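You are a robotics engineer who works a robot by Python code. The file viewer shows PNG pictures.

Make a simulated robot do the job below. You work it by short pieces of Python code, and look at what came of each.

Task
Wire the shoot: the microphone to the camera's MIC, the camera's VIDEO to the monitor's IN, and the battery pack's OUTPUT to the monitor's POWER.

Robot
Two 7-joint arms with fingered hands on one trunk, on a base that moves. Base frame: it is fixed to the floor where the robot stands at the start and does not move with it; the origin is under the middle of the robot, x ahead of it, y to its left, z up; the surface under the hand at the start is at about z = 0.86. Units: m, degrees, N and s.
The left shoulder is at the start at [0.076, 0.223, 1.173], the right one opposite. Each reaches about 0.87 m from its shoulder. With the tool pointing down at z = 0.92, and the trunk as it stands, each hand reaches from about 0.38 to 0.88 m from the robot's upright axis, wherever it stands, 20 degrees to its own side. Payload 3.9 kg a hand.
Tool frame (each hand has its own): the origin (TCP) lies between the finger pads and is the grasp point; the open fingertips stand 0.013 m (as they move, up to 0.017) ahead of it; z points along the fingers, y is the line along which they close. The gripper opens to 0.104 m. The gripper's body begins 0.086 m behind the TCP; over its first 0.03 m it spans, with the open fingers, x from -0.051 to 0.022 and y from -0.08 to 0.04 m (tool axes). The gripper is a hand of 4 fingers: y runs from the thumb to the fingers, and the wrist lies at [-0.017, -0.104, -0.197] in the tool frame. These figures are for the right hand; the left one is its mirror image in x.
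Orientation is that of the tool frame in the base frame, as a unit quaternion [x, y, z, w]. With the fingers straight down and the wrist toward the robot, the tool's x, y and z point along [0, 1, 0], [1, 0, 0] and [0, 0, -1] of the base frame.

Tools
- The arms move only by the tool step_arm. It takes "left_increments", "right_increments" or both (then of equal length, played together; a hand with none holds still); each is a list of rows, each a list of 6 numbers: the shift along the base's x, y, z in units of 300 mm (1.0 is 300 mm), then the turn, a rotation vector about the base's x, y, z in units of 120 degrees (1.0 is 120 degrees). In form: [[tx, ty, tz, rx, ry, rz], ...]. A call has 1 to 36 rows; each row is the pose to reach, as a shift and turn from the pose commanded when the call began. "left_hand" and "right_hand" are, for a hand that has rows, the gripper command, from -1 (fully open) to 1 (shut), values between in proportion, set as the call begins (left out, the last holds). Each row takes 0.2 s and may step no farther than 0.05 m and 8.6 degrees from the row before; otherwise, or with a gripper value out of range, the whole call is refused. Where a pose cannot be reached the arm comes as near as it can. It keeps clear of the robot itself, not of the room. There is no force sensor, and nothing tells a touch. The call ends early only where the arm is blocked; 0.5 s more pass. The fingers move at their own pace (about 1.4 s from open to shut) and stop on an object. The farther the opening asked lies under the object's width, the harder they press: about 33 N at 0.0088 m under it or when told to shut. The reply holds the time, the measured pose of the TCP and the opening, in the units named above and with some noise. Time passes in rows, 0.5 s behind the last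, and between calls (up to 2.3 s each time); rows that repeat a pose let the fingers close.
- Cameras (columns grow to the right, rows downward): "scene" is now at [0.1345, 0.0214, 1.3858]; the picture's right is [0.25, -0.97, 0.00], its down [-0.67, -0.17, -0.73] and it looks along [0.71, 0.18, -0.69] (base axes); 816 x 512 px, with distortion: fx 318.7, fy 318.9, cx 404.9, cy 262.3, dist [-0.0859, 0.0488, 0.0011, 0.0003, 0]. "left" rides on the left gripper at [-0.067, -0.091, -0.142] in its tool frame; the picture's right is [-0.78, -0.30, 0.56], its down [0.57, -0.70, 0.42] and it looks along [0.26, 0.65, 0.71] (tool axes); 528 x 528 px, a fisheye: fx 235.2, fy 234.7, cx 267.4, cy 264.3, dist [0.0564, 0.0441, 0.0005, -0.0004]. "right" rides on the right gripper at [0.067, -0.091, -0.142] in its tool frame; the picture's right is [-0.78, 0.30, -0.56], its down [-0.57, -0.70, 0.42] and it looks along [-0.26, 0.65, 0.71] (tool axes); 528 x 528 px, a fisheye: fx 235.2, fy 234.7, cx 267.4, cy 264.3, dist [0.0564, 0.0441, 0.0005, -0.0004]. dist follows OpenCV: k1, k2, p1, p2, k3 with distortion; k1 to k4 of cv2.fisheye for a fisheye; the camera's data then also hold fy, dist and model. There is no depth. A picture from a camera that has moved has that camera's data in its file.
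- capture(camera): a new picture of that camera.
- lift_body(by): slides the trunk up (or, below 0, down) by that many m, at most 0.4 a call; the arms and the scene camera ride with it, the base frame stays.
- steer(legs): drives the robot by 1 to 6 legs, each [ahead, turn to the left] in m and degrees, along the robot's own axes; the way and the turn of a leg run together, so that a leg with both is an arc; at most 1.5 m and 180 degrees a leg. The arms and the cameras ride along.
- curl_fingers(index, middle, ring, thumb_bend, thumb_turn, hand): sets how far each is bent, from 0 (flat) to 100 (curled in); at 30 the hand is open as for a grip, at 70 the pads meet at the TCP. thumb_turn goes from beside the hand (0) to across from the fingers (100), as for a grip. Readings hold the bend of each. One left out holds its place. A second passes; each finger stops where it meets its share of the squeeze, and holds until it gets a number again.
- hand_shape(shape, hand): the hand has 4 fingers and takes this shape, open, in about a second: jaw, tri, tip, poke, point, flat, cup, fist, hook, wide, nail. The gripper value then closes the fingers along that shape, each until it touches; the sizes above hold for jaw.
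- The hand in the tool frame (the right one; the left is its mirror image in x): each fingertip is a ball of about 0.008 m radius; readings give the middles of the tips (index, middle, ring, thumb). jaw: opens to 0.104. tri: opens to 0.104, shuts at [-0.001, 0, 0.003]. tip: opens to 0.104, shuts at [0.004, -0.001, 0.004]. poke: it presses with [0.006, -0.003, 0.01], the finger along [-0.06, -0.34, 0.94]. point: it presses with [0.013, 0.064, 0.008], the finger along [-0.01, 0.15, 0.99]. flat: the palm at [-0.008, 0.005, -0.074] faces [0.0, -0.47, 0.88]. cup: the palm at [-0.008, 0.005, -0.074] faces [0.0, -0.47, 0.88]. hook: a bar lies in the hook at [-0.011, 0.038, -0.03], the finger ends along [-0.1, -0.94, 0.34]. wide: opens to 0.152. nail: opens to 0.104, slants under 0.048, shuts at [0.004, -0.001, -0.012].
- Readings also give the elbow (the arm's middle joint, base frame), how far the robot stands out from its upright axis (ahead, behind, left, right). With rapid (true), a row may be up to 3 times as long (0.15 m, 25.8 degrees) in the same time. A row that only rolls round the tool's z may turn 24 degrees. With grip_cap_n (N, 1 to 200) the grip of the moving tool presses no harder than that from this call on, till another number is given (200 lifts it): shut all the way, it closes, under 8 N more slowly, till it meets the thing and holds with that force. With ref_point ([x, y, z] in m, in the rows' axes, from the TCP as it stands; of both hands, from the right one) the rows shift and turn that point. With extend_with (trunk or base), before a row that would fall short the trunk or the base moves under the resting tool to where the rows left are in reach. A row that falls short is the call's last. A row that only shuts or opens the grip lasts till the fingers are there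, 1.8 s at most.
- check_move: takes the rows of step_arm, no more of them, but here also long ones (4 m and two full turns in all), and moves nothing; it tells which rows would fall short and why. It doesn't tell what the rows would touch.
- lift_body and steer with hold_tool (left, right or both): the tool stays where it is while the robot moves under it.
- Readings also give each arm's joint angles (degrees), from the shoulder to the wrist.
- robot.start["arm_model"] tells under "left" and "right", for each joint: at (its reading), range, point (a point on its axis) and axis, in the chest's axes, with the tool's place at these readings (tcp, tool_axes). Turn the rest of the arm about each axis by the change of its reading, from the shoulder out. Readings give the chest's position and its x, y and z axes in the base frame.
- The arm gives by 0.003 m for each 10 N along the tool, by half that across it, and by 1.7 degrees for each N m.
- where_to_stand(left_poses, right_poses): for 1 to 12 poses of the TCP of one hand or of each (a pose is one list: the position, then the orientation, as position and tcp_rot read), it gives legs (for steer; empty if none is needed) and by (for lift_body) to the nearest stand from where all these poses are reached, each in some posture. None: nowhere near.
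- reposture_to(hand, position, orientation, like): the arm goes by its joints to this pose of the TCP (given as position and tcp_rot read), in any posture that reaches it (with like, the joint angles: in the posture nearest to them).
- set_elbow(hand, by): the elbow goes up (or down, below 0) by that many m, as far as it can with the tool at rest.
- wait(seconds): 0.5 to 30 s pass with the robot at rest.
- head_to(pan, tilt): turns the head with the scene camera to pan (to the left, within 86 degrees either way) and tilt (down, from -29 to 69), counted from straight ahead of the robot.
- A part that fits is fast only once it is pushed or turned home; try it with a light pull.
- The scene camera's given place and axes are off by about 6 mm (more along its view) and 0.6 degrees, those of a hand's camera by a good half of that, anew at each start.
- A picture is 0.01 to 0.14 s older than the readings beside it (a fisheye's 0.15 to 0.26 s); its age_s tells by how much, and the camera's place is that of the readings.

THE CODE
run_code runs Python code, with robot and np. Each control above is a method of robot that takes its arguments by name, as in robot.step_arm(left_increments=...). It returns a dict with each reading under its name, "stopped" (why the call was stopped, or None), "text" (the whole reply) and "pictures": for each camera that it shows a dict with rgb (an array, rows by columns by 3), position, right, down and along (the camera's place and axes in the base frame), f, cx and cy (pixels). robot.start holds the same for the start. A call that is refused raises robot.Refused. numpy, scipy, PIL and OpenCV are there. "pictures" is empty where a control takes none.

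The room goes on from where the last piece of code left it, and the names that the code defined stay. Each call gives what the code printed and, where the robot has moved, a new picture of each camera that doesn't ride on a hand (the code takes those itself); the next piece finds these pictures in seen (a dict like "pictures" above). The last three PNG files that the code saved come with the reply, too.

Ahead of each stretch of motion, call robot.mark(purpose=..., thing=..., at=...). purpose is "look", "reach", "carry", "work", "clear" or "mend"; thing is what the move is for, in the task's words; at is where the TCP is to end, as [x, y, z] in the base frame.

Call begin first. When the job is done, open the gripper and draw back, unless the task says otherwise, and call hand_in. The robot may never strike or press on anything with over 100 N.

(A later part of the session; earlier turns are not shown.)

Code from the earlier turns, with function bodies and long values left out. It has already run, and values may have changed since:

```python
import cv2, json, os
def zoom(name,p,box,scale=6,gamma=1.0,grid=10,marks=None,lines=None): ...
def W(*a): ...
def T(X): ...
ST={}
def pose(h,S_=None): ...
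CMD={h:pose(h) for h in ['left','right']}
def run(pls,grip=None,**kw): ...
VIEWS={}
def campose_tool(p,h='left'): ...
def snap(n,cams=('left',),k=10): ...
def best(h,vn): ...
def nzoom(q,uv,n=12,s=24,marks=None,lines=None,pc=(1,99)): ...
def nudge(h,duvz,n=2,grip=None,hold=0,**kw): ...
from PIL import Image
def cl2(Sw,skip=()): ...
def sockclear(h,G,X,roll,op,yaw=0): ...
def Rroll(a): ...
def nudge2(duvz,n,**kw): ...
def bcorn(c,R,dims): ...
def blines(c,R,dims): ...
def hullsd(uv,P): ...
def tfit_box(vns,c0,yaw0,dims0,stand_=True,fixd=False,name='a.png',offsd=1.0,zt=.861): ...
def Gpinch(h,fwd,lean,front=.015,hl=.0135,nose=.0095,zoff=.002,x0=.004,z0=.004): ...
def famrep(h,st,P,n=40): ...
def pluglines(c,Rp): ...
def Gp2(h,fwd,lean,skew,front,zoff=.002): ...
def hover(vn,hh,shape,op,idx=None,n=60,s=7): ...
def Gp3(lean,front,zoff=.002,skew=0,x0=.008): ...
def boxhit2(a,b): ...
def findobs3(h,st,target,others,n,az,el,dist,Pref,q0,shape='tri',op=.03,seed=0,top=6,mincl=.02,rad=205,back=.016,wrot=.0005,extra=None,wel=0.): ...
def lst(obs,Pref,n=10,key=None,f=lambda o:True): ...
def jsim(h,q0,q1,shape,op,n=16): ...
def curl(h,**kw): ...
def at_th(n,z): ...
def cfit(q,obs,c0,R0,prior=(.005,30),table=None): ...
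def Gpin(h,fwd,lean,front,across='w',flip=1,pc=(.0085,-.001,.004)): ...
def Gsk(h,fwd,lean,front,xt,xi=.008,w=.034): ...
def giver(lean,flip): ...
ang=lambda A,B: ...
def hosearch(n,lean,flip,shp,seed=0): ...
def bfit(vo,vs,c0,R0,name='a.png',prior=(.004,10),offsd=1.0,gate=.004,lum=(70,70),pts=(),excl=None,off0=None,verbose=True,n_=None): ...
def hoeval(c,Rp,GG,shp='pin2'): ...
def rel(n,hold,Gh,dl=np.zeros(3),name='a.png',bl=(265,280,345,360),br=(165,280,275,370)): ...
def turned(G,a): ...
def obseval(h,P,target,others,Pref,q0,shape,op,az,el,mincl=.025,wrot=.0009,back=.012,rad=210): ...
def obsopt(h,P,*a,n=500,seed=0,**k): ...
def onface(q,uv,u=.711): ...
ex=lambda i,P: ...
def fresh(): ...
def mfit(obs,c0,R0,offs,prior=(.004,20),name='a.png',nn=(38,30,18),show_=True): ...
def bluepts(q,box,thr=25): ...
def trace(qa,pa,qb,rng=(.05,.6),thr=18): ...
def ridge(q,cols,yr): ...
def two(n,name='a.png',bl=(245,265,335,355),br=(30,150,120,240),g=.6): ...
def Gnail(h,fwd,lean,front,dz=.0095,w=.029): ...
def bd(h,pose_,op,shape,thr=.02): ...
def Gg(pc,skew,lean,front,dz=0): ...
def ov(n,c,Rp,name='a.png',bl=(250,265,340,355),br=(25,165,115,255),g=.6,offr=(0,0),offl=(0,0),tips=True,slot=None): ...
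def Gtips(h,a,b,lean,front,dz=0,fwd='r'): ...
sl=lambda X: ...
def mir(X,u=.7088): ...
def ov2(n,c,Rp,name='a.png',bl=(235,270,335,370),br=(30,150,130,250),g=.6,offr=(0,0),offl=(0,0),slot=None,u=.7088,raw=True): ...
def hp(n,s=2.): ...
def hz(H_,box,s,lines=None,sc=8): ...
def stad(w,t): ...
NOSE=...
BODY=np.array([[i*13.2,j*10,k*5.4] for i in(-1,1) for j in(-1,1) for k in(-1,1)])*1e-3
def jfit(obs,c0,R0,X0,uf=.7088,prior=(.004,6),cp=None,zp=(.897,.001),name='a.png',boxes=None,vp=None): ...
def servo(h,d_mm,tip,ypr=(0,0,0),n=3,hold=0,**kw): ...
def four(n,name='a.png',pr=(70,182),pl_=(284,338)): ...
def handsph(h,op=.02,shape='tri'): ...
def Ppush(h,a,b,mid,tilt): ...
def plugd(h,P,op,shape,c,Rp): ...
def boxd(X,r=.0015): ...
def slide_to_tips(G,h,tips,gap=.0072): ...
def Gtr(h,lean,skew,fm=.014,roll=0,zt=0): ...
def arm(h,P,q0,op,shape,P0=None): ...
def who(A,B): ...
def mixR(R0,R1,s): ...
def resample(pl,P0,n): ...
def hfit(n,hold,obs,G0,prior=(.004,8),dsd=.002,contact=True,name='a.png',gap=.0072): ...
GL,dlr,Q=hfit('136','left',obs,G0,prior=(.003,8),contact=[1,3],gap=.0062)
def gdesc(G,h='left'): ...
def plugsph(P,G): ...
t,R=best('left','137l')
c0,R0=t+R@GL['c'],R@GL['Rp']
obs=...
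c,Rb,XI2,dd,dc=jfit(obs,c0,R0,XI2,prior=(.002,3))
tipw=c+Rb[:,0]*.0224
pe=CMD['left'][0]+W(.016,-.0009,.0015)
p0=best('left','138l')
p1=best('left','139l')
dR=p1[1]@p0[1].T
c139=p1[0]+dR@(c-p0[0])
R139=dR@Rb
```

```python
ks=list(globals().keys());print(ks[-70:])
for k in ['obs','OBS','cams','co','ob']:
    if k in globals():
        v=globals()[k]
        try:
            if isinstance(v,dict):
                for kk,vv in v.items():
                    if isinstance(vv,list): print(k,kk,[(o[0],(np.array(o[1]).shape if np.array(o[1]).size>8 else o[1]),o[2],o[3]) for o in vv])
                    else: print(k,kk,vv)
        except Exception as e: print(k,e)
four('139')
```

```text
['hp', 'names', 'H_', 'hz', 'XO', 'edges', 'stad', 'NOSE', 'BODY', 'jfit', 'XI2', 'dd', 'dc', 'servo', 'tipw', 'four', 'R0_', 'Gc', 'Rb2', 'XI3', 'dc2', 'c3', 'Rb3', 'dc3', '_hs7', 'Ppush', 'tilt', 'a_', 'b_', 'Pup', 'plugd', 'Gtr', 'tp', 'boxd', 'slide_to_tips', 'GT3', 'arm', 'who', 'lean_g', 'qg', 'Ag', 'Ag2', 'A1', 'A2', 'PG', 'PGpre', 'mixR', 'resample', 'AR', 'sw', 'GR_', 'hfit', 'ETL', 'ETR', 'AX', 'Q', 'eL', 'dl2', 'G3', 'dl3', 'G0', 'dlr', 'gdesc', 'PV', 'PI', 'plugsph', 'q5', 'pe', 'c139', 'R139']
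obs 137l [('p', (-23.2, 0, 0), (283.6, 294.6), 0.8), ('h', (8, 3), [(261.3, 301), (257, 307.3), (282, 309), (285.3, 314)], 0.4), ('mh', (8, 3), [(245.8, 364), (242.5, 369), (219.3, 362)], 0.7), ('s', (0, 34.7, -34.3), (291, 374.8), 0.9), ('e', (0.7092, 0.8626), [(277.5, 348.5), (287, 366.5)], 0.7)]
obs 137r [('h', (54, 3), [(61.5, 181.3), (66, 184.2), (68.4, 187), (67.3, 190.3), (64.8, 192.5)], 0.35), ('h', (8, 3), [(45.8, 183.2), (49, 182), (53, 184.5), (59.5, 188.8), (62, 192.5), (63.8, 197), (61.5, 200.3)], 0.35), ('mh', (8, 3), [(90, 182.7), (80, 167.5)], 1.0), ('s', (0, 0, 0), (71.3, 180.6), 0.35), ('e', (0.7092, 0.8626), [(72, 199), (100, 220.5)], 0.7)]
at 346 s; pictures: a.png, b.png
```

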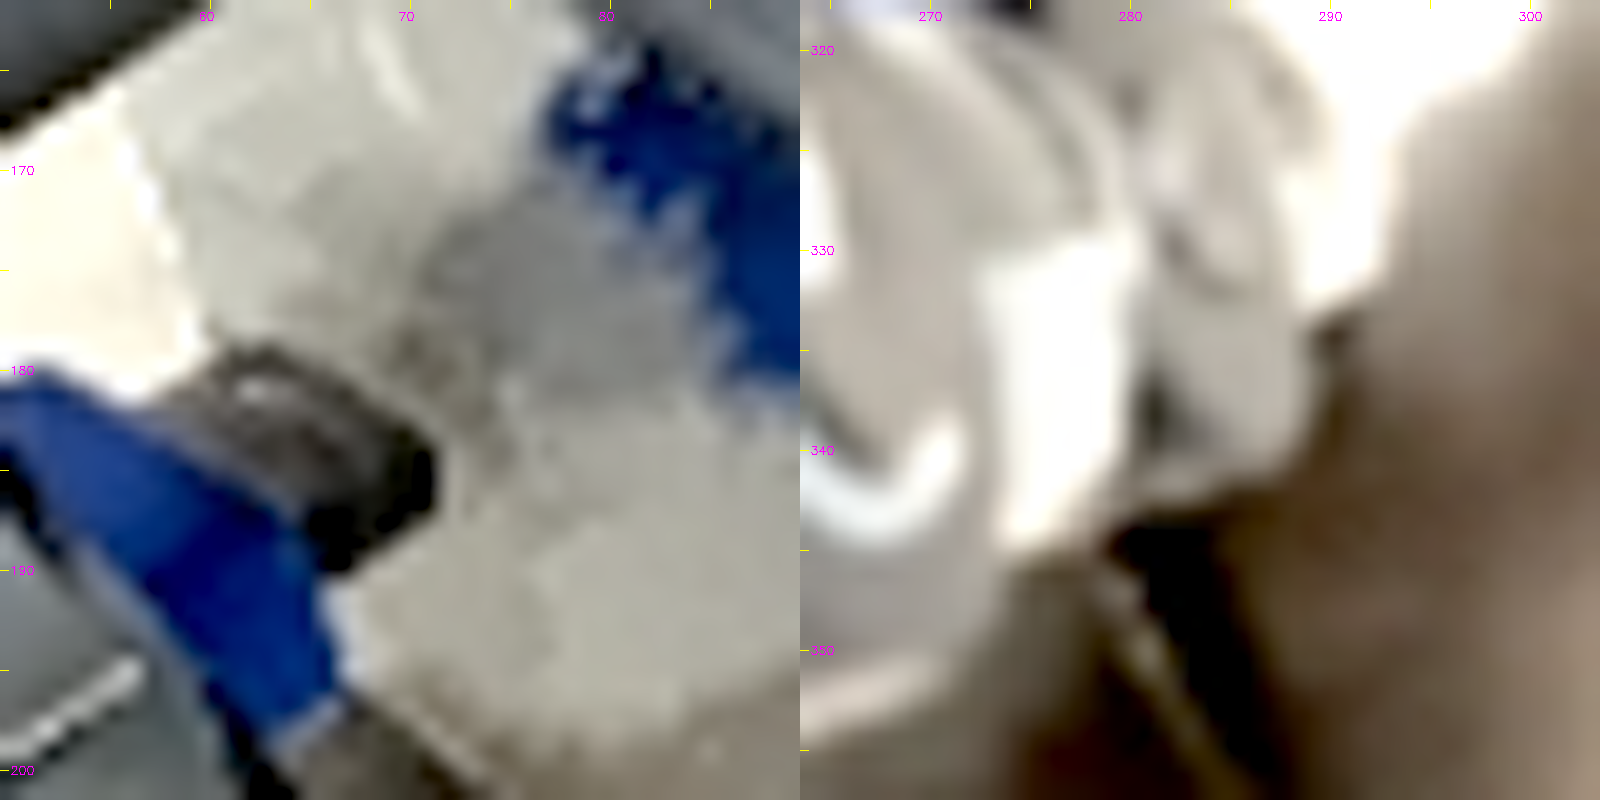

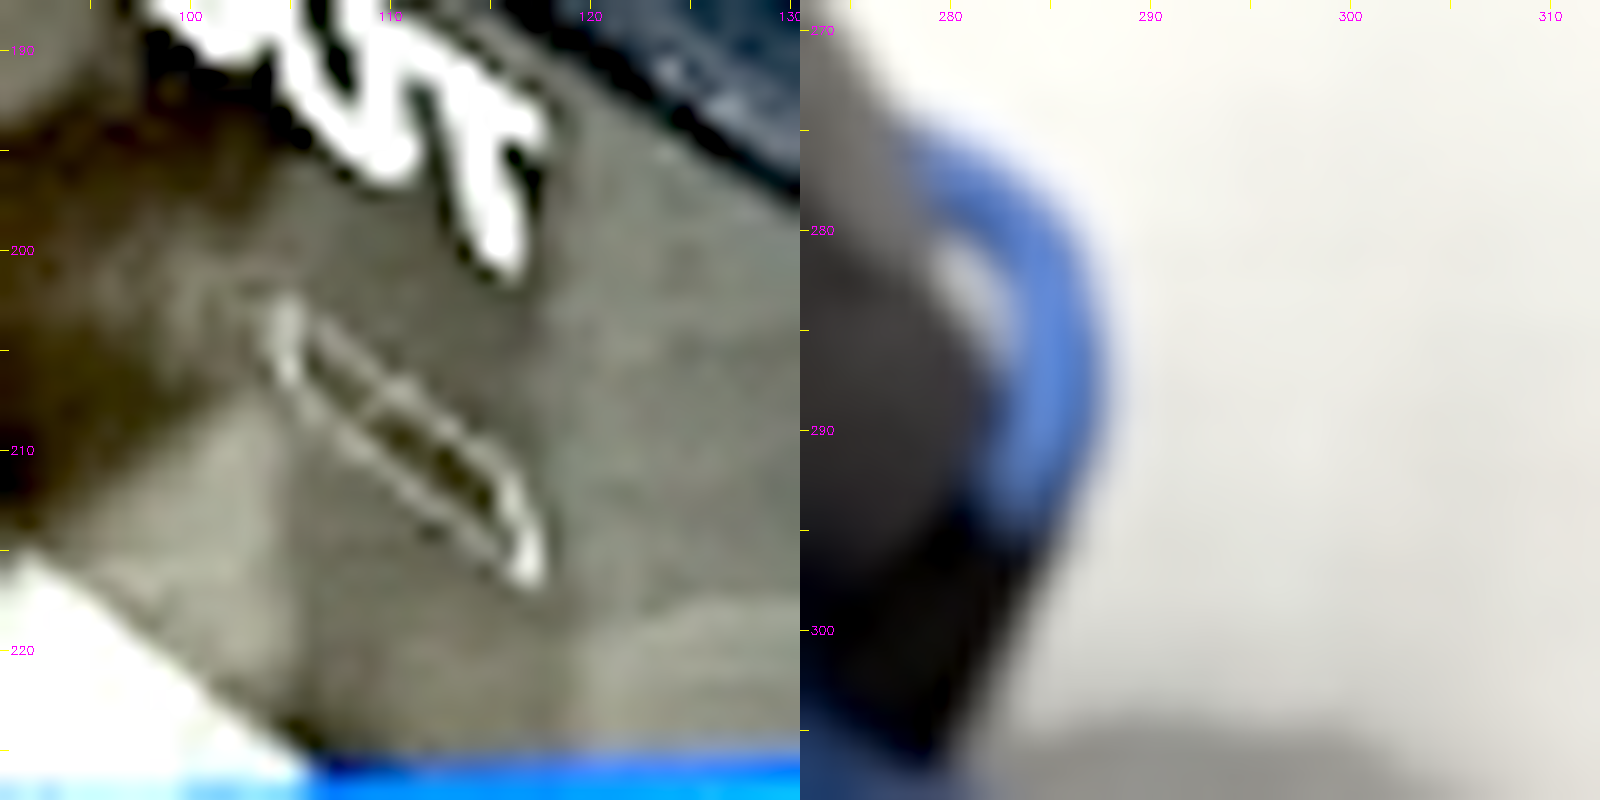

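```python
obs={'139l':[('p',(-23.2,0,0),(283.3,294.4),0.8),('h',BODY,[(261.3,301),(257,307.3),(282,309),(285.3,314)],0.4)],
'139r':[('h',NOSE,[(59,180.2),(62.5,178.7),(66,179.8),(70,182.5),(71.6,185),(70.5,187.6),(67.5,189.7)],0.35),
('h',BODY,[(48.5,181),(51.5,179.9),(56,182),(63,186.5),(65.3,190.5),(66.6,195),(64.3,198)],0.35),('mh',BODY,[(89.5,181.5),(77,167.5)],1.0),('s',(0,0,0),(71.9,180.8),0.35),('e',(0.7092,0.8626),[(72.5,199),(100.5,220.5)],0.7)]}
c2_,Rb2,XI3,dd,dc2=jfit(obs,c139,R139,XI2,prior=(.0012,1.5),boxes={'139l':(245,285,305,345),'139r':(45,160,95,210)})
Image.fromarray(zoom(None,VIEWS['139l'],(200,320,320,410),9,.5,grid=5)).save('b.png')
```

```text
c [0.6824 0.4054 0.8965] yaw,roll,pitch [1.2 0.3 1.1] +- [0.9 1.2 1. ] slot [0.7088 0.4052 0.8966] 
tip-slot mm [-4.   0.6  0.4] +- [0.3 1.1 0.9] cams [-0.7  0.6 -1.3  1.5 -0.8  0.4] 
res [-0.6  1.1  0.2 -0.3 -0.1 -0.7  2.4  0.8  0.1  0.5 -0.3  0.7  1.1 -0.4
 -2.3 -1.1  0.6  0.6 -0.9 -1.1 -0.5  0.1  0.2 -0.2  0.1  0.7]
at 346 s; pictures: a.png, b.png
```

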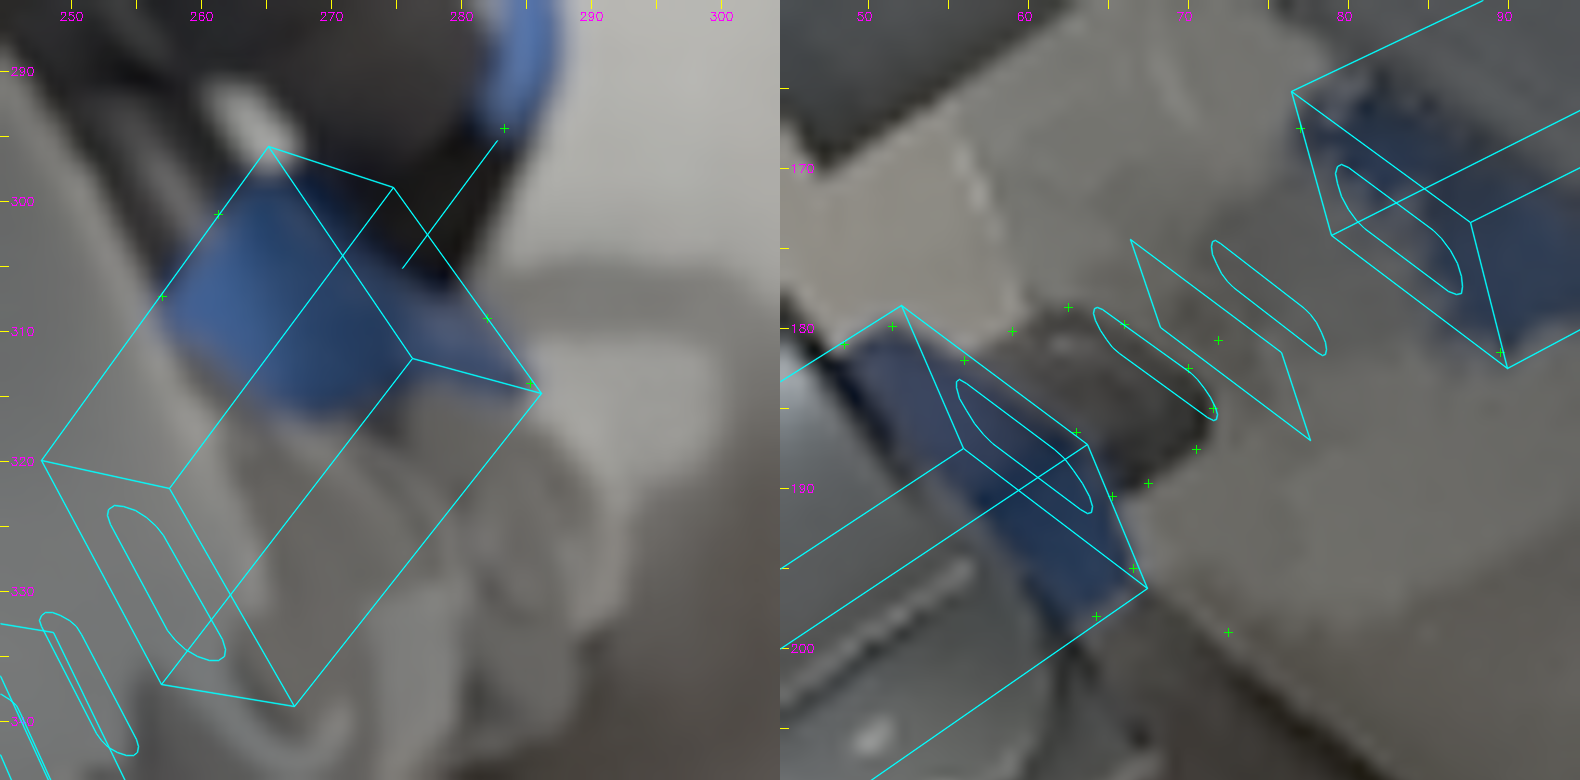

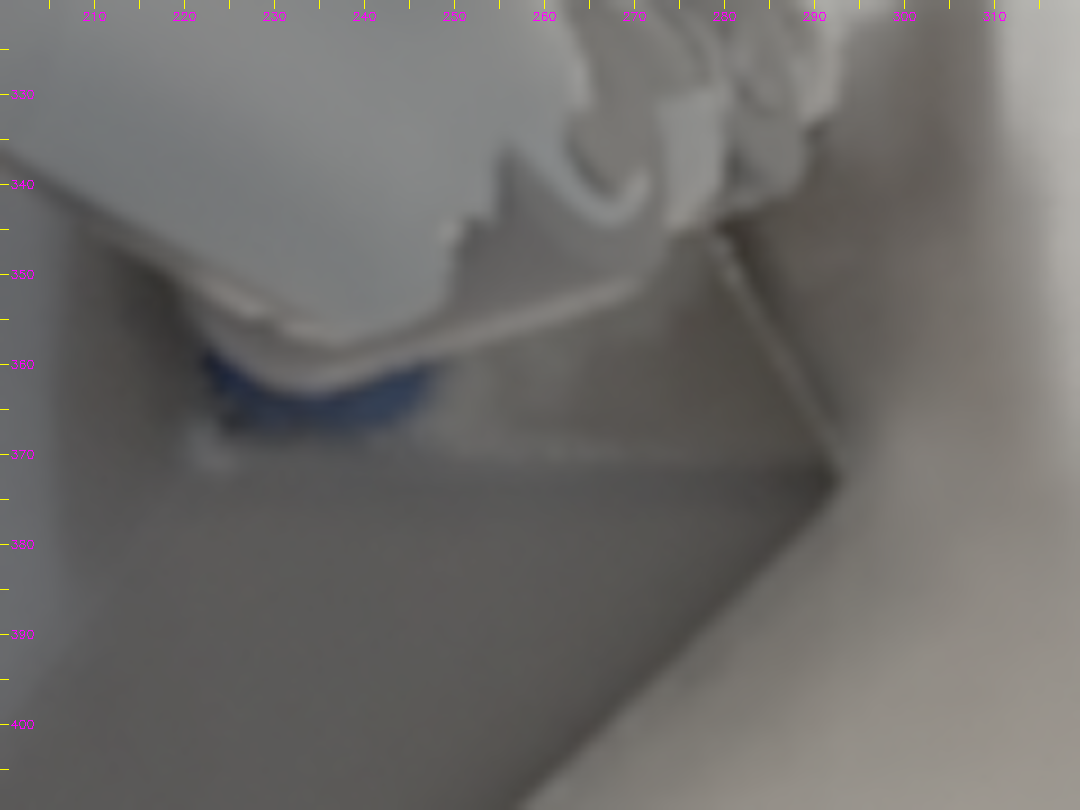

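```python
obs['139l']+=[('mh',BODY,[(247.8,361),(244.3,365.8),(222,359.3)],0.7),('s',(0,34.7,-34.3),(293.3,373),0.9),('e',(0.7092,0.8626),[(279.8,347.8),(289,365)],0.7)]
c2_,Rb2,XI3,dd,dc2=jfit(obs,c139,R139,XI2,prior=(.0015,1.5),boxes={'139l':(210,285,305,380),'139r':(45,160,95,210)})
print(T(best('left','137l')[0])*1e3,T(best('left','139l')[0])*1e3,T(CMD['left'][0])*1e3)
for v in ['137l','138l','139l']: print(T(campose_tool(VIEWS[v],'left')[0])*1e3, T(pose('left',VIEWS[v]['ST'])[0])*1e3, T(VIEWS[v]['CMD']['left'][0])*1e3)
```

```text
c [0.6826 0.4051 0.8957] yaw,roll,pitch [ 1.4 -0.1  1.9] +- [0.9 1.2 1. ] slot [0.7088 0.4044 0.8966] 
tip-slot mm [-3.8  1.2 -0.1] +- [0.3 0.8 0.6] cams [-1.5  2.  -0.6  1.6 -1.3 -0.1] 
res [-0.7  1.1  0.3 -0.4  0.1 -0.5 -0.6 -0.1 -2.2  1.2 -1.3 -0.2  0.8  2.3
  0.5  0.1  0.5 -0.3  0.8  1.  -0.2 -2.2 -0.8  0.9  0.6 -1.2 -1.5 -1.
 -0.1  0.2 -0.6  0.   0.6]
[668.53277708 406.64282857 899.48235953] [673.29676946 406.83029175 900.10634652] [672.55178415 406.03593956 900.97899867]
[669.78973958 406.68081099 899.56807991] [668.06719003 406.61046421 899.4       ] [667.74140162 406.63721051 899.47899867]
[669.78973958 406.68081099 899.56807991] [668.06719003 406.61046421 899.4       ] [667.74140162 406.63721051 899.47899867]
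[673.31093844 406.53158066 899.34004089] [674.0275858  407.92335504 900.        ] [672.55178415 406.03593956 900.97899867]
at 346 s; pictures: a.png
```

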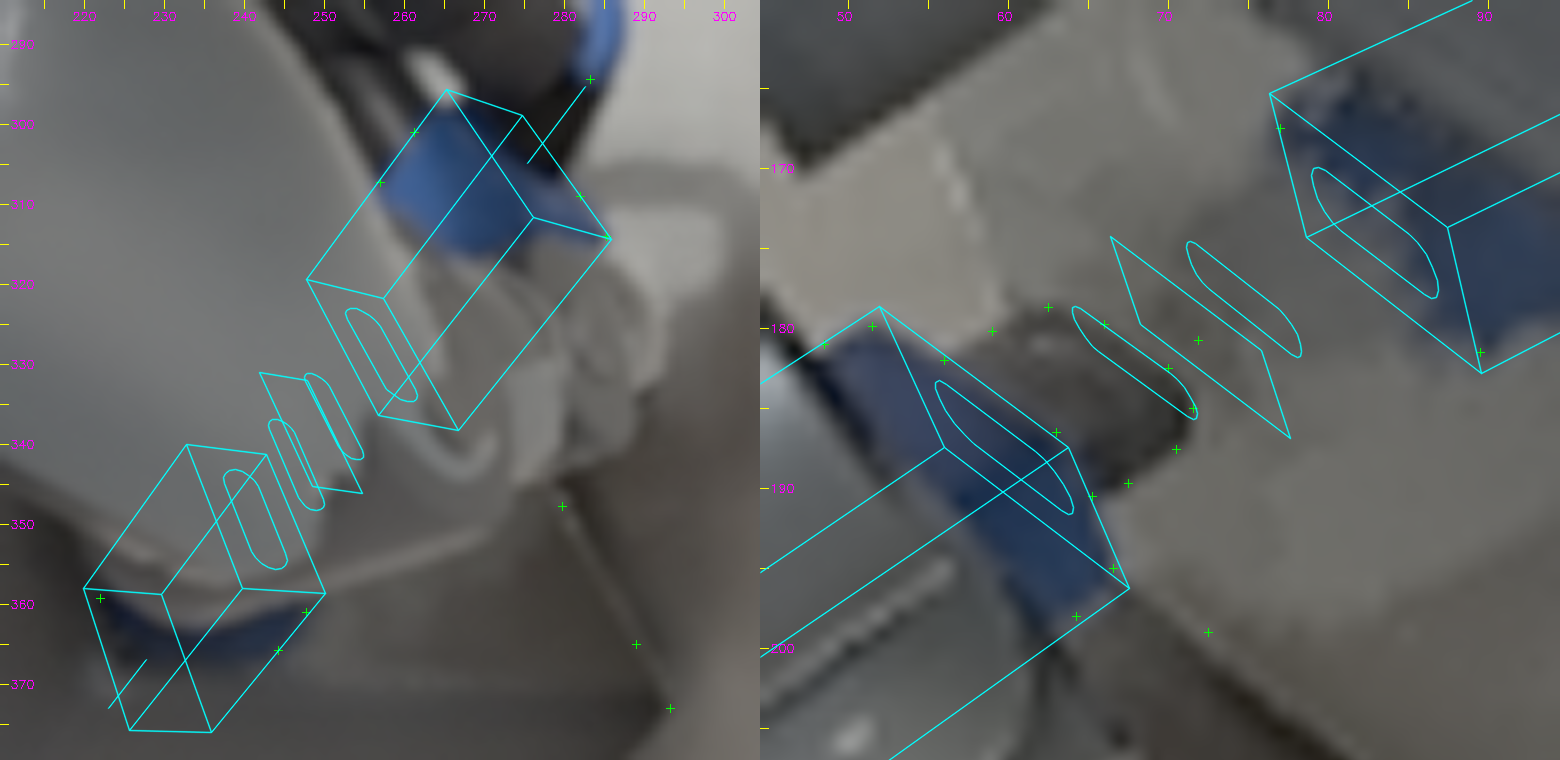

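```python
c,Rb,XI2=c2_,Rb2,XI3
def carry(n0,n1,h,c,R):
    p0=best(h,n0+h[0]);p1=best(h,n1+h[0]);dR=p1[1]@p0[1].T
    return p1[0]+dR@(c-p0[0]),dR@R
p,R=CMD['left']
pl=[(p+W(np.array(d)*1e-3),R) for d in [(1.5,-.8,0),(3,-1.2,0),(5,-1.2,0),(6.8,-1.2,0),(8,-1.2,0)]]
run({'left':pl})
snap('140',('left','right'))
c140,R140=carry('139','140','left',c,Rb);print(T(c140+R140[:,0]*.0224-XI2)*1e3)
four('140')
```

```text
left t 347.5 uvz [0.6781 0.4057 0.9001] err mm [-2.4  0.8 -0.9] rot err [ 0.13  0.12 -0.08] open 0.013 q [55.8, 45.3, -66.7, 78.5, 108.8, -50.5, -81.0] elbow [0.39 0.69 1.21] chest z 1.3033
["left joints allow a turn about the tool's z of: [130.0, -30.0]"]
[ 1.90838331 -0.56481399  0.01263648]
at 347 s; pictures: scene, a.png, b.png
```

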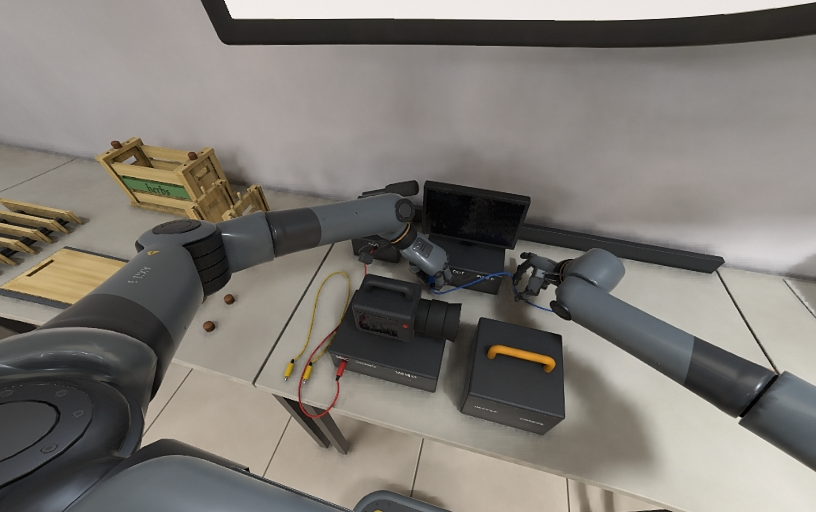

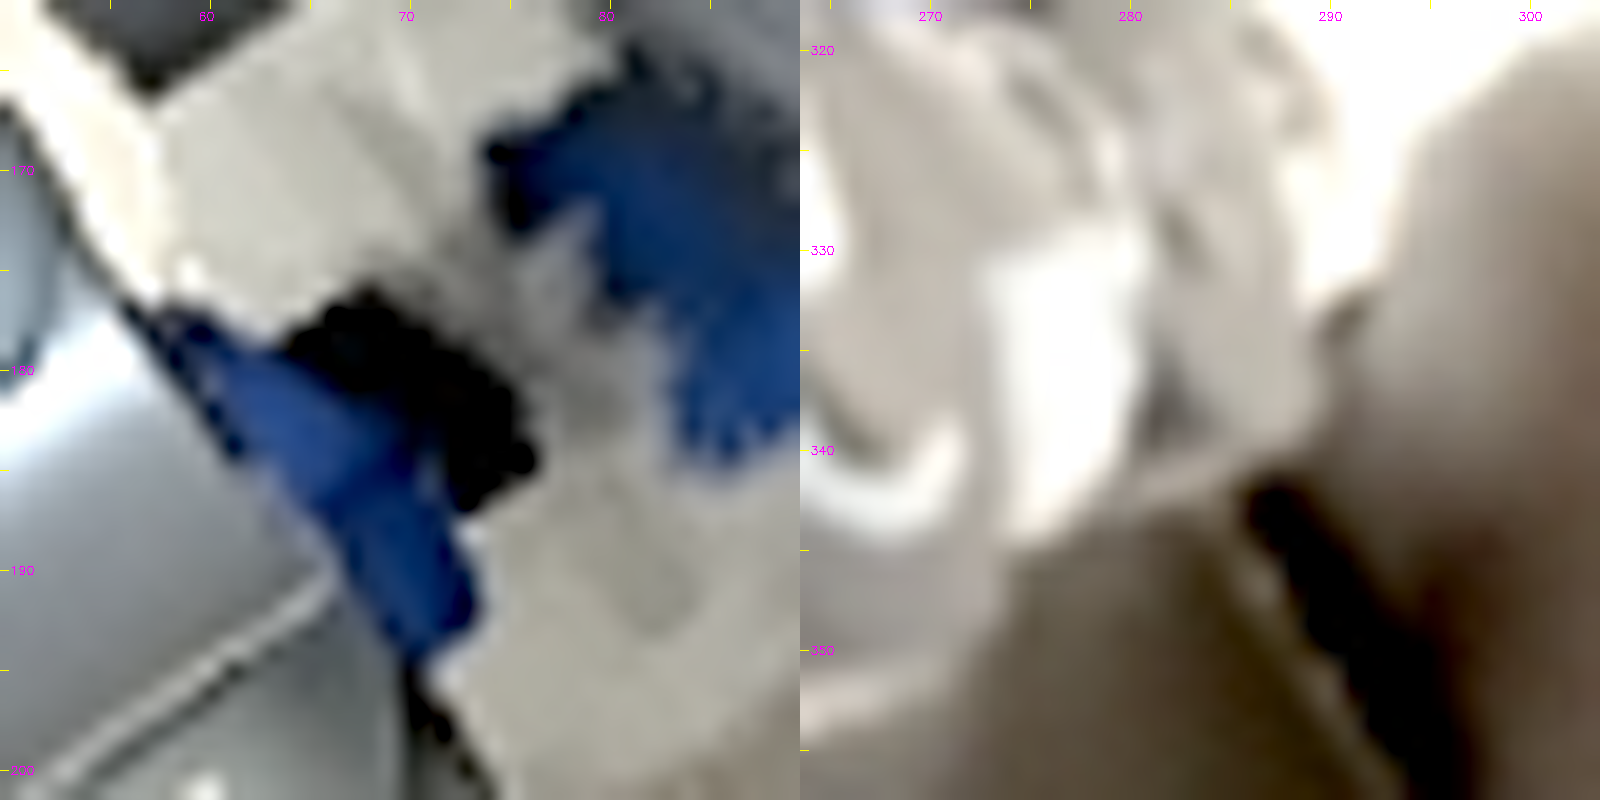

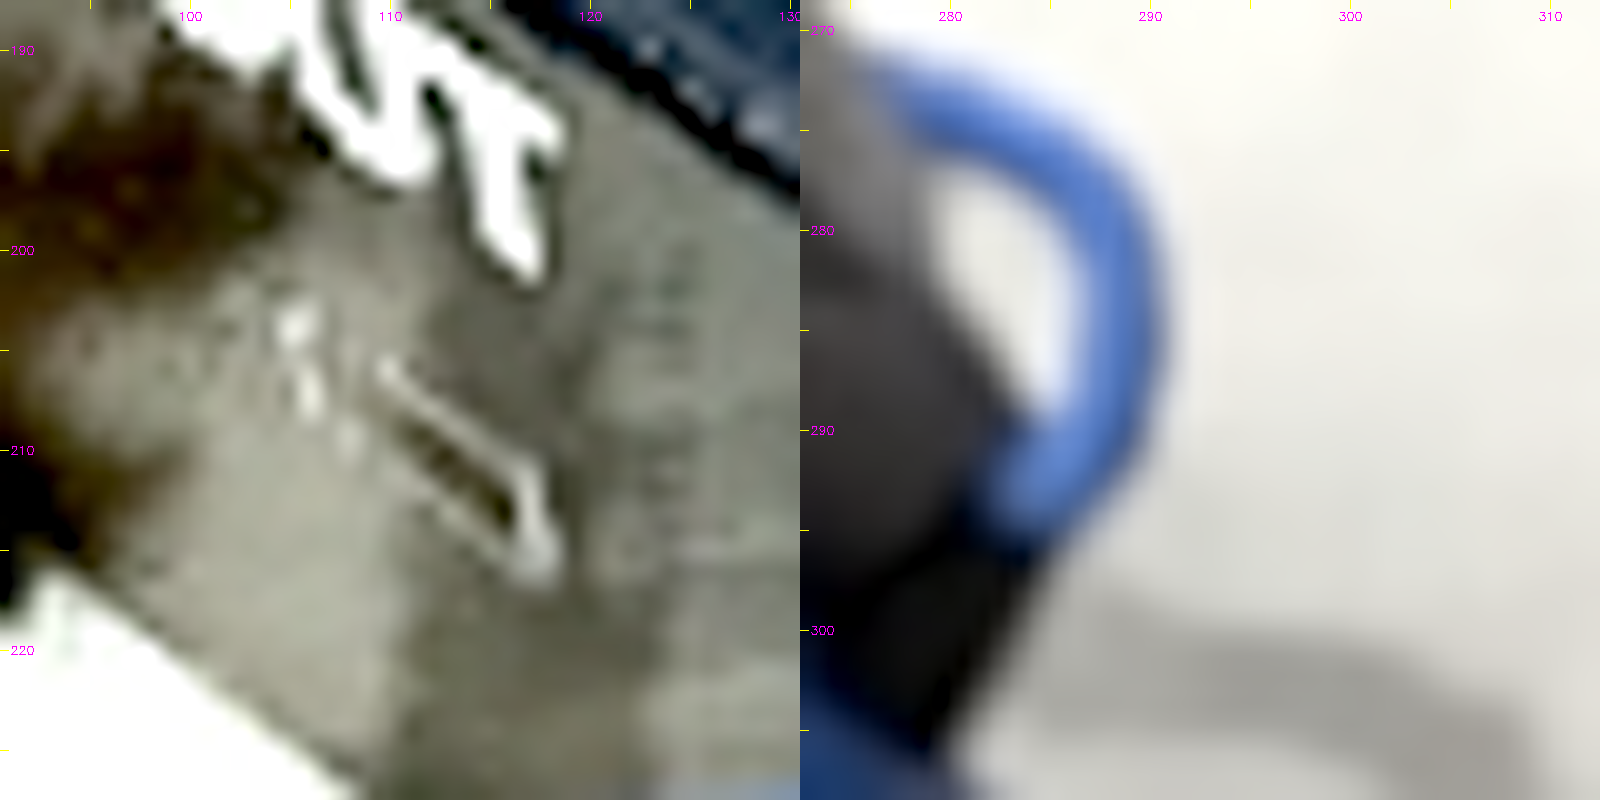

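```python
nudge('left',(6,0,-.3),n=4)
snap('141',('left','right'))
c141,R141=carry('139','141','left',c,Rb);print(T(c141+R141[:,0]*.0224-XI2)*1e3)
def cmp(ns,br=(45,155,105,215),bl=(245,275,305,335),name='a.png',g=.6):
    k=1600//len(ns)//(br[2]-br[0]);k=min(k,9)
    top=np.hstack([zoom(None,VIEWS[n+'r'],br,k,g,grid=5) for n in ns]);bot=np.hstack([zoom(None,VIEWS[n+'l'],bl,k,g,grid=5) for n in ns])
    w=min(top.shape[1],bot.shape[1]);Image.fromarray(np.vstack([top[:,:w],bot[:,:w]])).save(name)
cmp(['139','140','141'])
```

```text
left t 348.7 uvz [0.6819 0.4045 0.9   ] err mm [-4.6 -0.4 -0.7] rot err [ 0.03  0.23 -0.21] open 0.0135 q [56.0, 44.3, -66.3, 76.7, 109.2, -51.4, -81.9] elbow [0.39 0.68 1.21] chest z 1.3038
["left joints allow a turn about the tool's z of: [120.0, -30.0]"]
[ 6.08472679 -1.38806672  0.18050173]
at 349 s; pictures: scene, a.png
```

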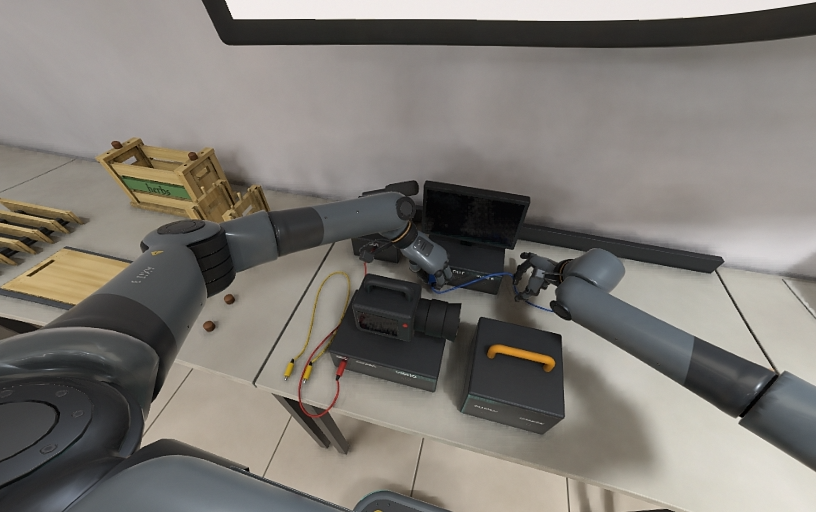

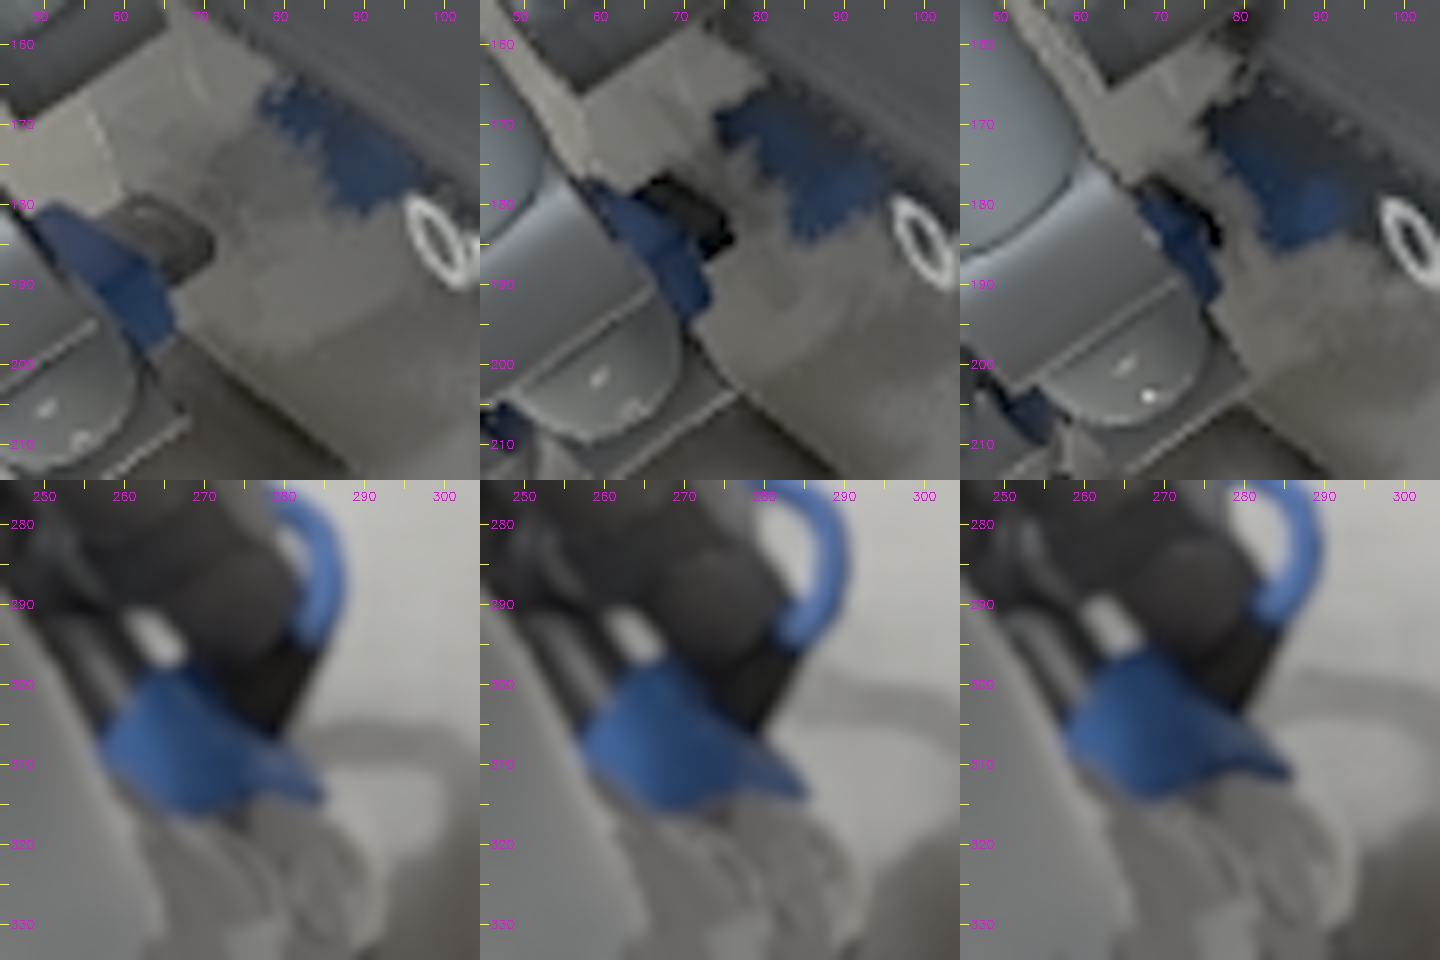

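```python
nudge('left',(7,0.5,-.3),n=4)
snap('142',('left','right'))
c142,R142=carry('139','142','left',c,Rb);print(T(c142+R142[:,0]*.0224-XI2)*1e3)
cmp(['140','141','142'])
```

```text
left t 349.8 uvz [0.6869 0.4059 0.8999] err mm [-6.6  0.6 -0.5] rot err [ 0.05  0.46 -0.44] open 0.0139 q [56.4, 43.1, -65.8, 74.3, 109.5, -52.6, -83.1] elbow [0.39 0.68 1.21] chest z 1.3037
["left joints allow a turn about the tool's z of: [120.0, -30.0]"]
[11.64671851 -0.01615115 -0.69891961]
at 350 s; pictures: scene, a.png
```

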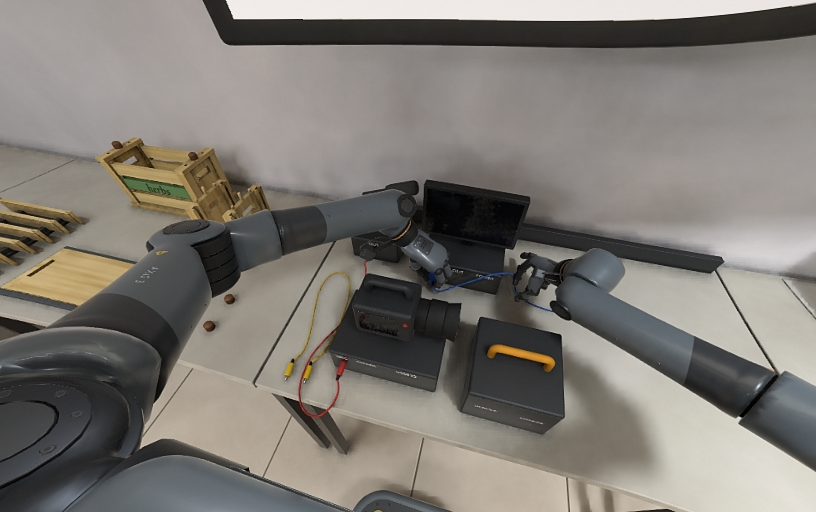

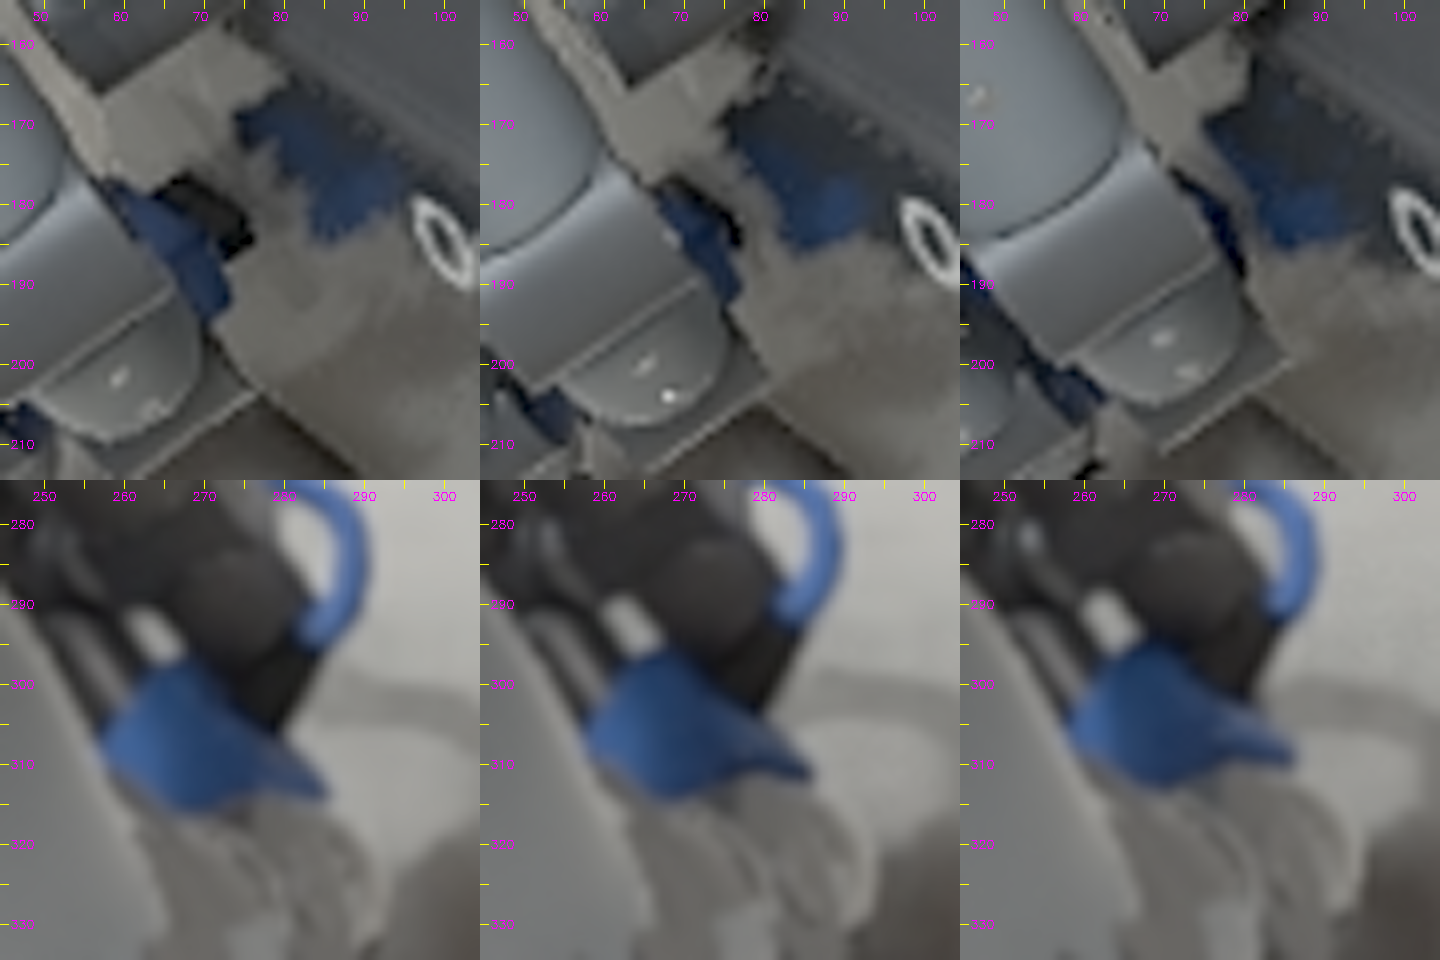

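```python
def shift(v0,v1,box):
    x0,y0,x1,y1=box;g=lambda v:VIEWS[v]['rgbf'][y0:y1,x0:x1].mean(2).astype(np.float32)
    A,B=g(v0),g(v1);M=np.eye(2,3,dtype=np.float32)
    try:
        cc,M=cv2.findTransformECC(A,B,M,cv2.MOTION_TRANSLATION,(3,100,1e-5),None,3);return np.round([M[0,2],M[1,2],cc],2)
    except Exception as e: return None
for n in ['140','141','142']:
    print(n,'OUT',shift('139r',n+'r',(92,176,122,202)),'POWER',shift('139r',n+'r',(160,236,196,256)),'screen corner',shift('139r',n+'r',(275,150,310,185)),'rail',shift('139r',n+'r',(310,140,370,200)),'mic',shift('139r',n+'r',(60,30,95,80)),'batt',shift('139r',n+'r',(0,395,70,430)))
Image.fromarray(np.hstack([nzoom(VIEWS['142r'],(75,188),25,16,pc=(2,85)),zoom(None,VIEWS['142l'],(210,290,310,390),8,.5,grid=5)])).save('a.png')
for v in ['139l','140l','141l','142l']: print(T(campose_tool(VIEWS[v],'left')[0])*1e3, T(pose('left',VIEWS[v]['ST'])[0])*1e3, T(VIEWS[v]['CMD']['left'][0])*1e3, np.round(VIEWS[v]['ST']['left_fingertips'],4).tolist())
```

```text
140 OUT [0.86 0.44 0.95] POWER [0.72 0.12 0.99] screen corner [0.34 0.34 0.95] rail [0.32 0.56 0.99] mic [ 0.48 -0.15  0.99] batt [-0.02 -0.22  0.99]
141 OUT [2.05 0.41 0.92] POWER [ 1.38 -0.43  0.92] screen corner [-0.11  0.62  0.98] rail [-0.2   0.56  1.  ] mic [ 1.22 -0.29  0.98] batt [-0.76 -2.25  0.98]
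142 OUT [ 3.2  -0.57  0.88] POWER [ 1.1  -1.5   0.99] screen corner [-0.17  0.63  0.99] rail [-0.37  0.77  0.99] mic [ 1.43 -0.34  0.93] batt [-1.13 -3.03  0.98]
[673.31093844 406.53158066 899.34004089] [674.0275858  407.92335504 900.        ] [672.55178415 406.03593956 900.97899867] [[-0.008, 0.0128, 0.0034], [0.0113, 0.0153, 0.004], [0.0302, -0.0045, -0.0643], [-0.001, -0.0139, 0.0022]]
[678.52406376 404.89802441 899.72768633] [678.11263612 405.66230134 900.1       ] [680.55178415 404.83593956 900.97899867] [[-0.0086, 0.0144, 0.0038], [0.0113, 0.0153, 0.004], [0.0302, -0.0045, -0.0643], [-0.001, -0.0139, 0.0022]]
[681.26389736 403.76034991 900.79015206] [681.92598754 404.46716495 900.        ] [686.55178415 404.83593956 900.67899867] [[-0.008, 0.0147, 0.0034], [0.0113, 0.0153, 0.004], [0.0302, -0.0042, -0.0641], [-0.0023, -0.0117, 0.0023]]
[685.99061961 406.14773074 898.7162441 ] [686.91546954 405.94536296 899.9       ] [693.55178415 405.33593956 900.37899867] [[-0.0079, 0.0157, 0.0038], [0.0112, 0.0148, 0.0048], [0.0302, -0.0042, -0.0641], [-0.0045, -0.012, 0.0008]]
at 350 s; pictures: a.png
```

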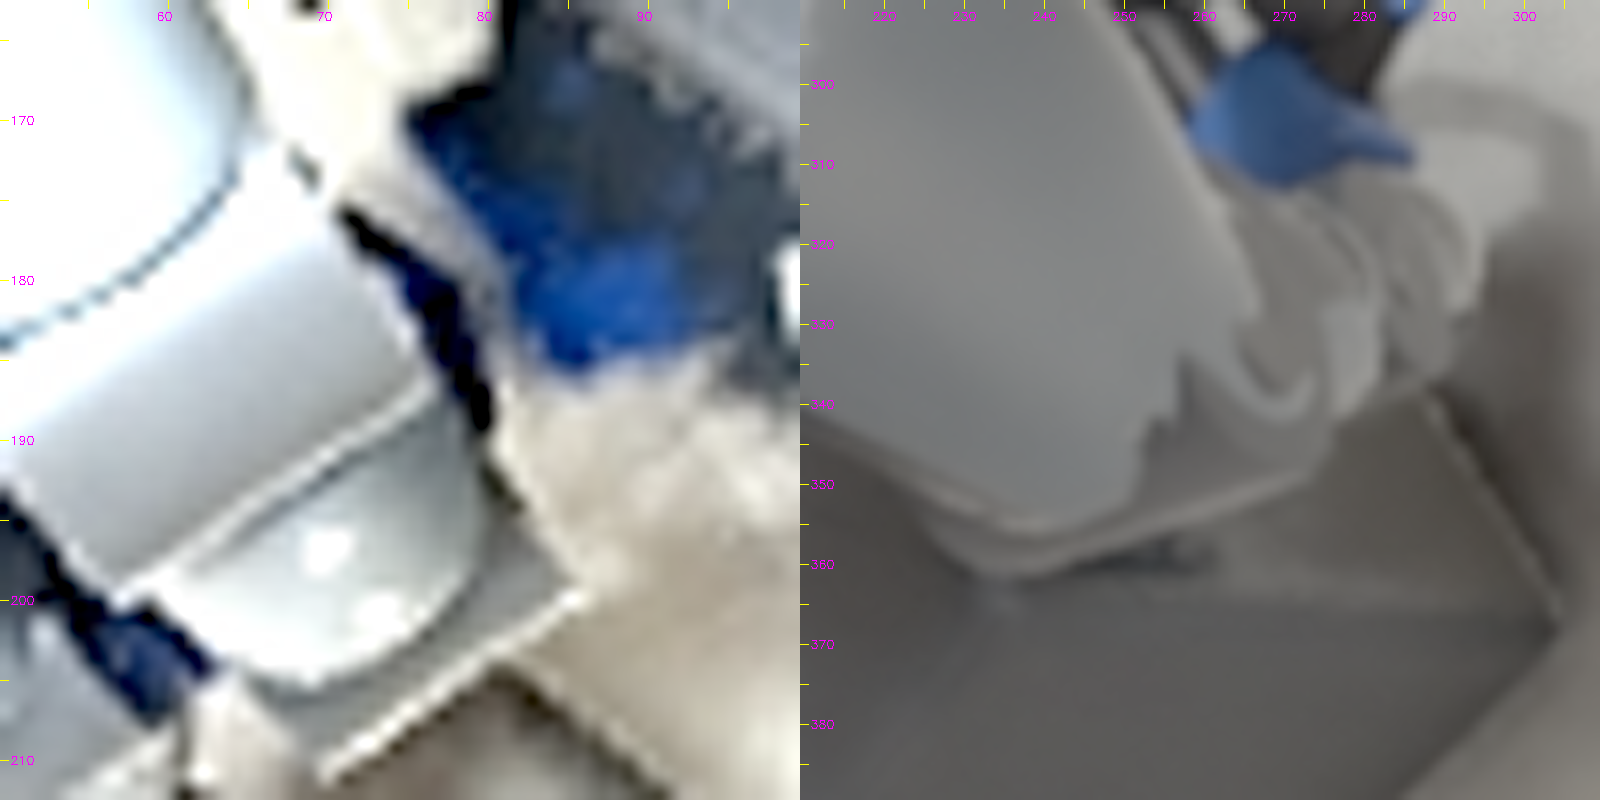

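```python
A=VIEWS['139r']['rgbf'];B=VIEWS['142r']['rgbf']
g=lambda X:(255*(np.clip(X.mean(2),0,255)/255)**.6)
im=np.stack([g(A),g(B),g(B)],2).astype(np.uint8)
Image.fromarray(cv2.resize(im,None,fx=2.6,fy=2.6,interpolation=cv2.INTER_CUBIC)).save('a.png')
A=VIEWS['139l']['rgbf'];B=VIEWS['142l']['rgbf']
print([ (k,np.round(np.array(VIEWS['142r'][k])-np.array(VIEWS['139r'][k]),4)) for k in('position','right','along')])
```

```text
[('position', array([-0.002 ,  0.    ,  0.0023])), ('right', array([-0.0016,  0.0001,  0.0014])), ('along', array([ 0.0033, -0.0006,  0.0027]))]
at 350 s; pictures: a.png
```

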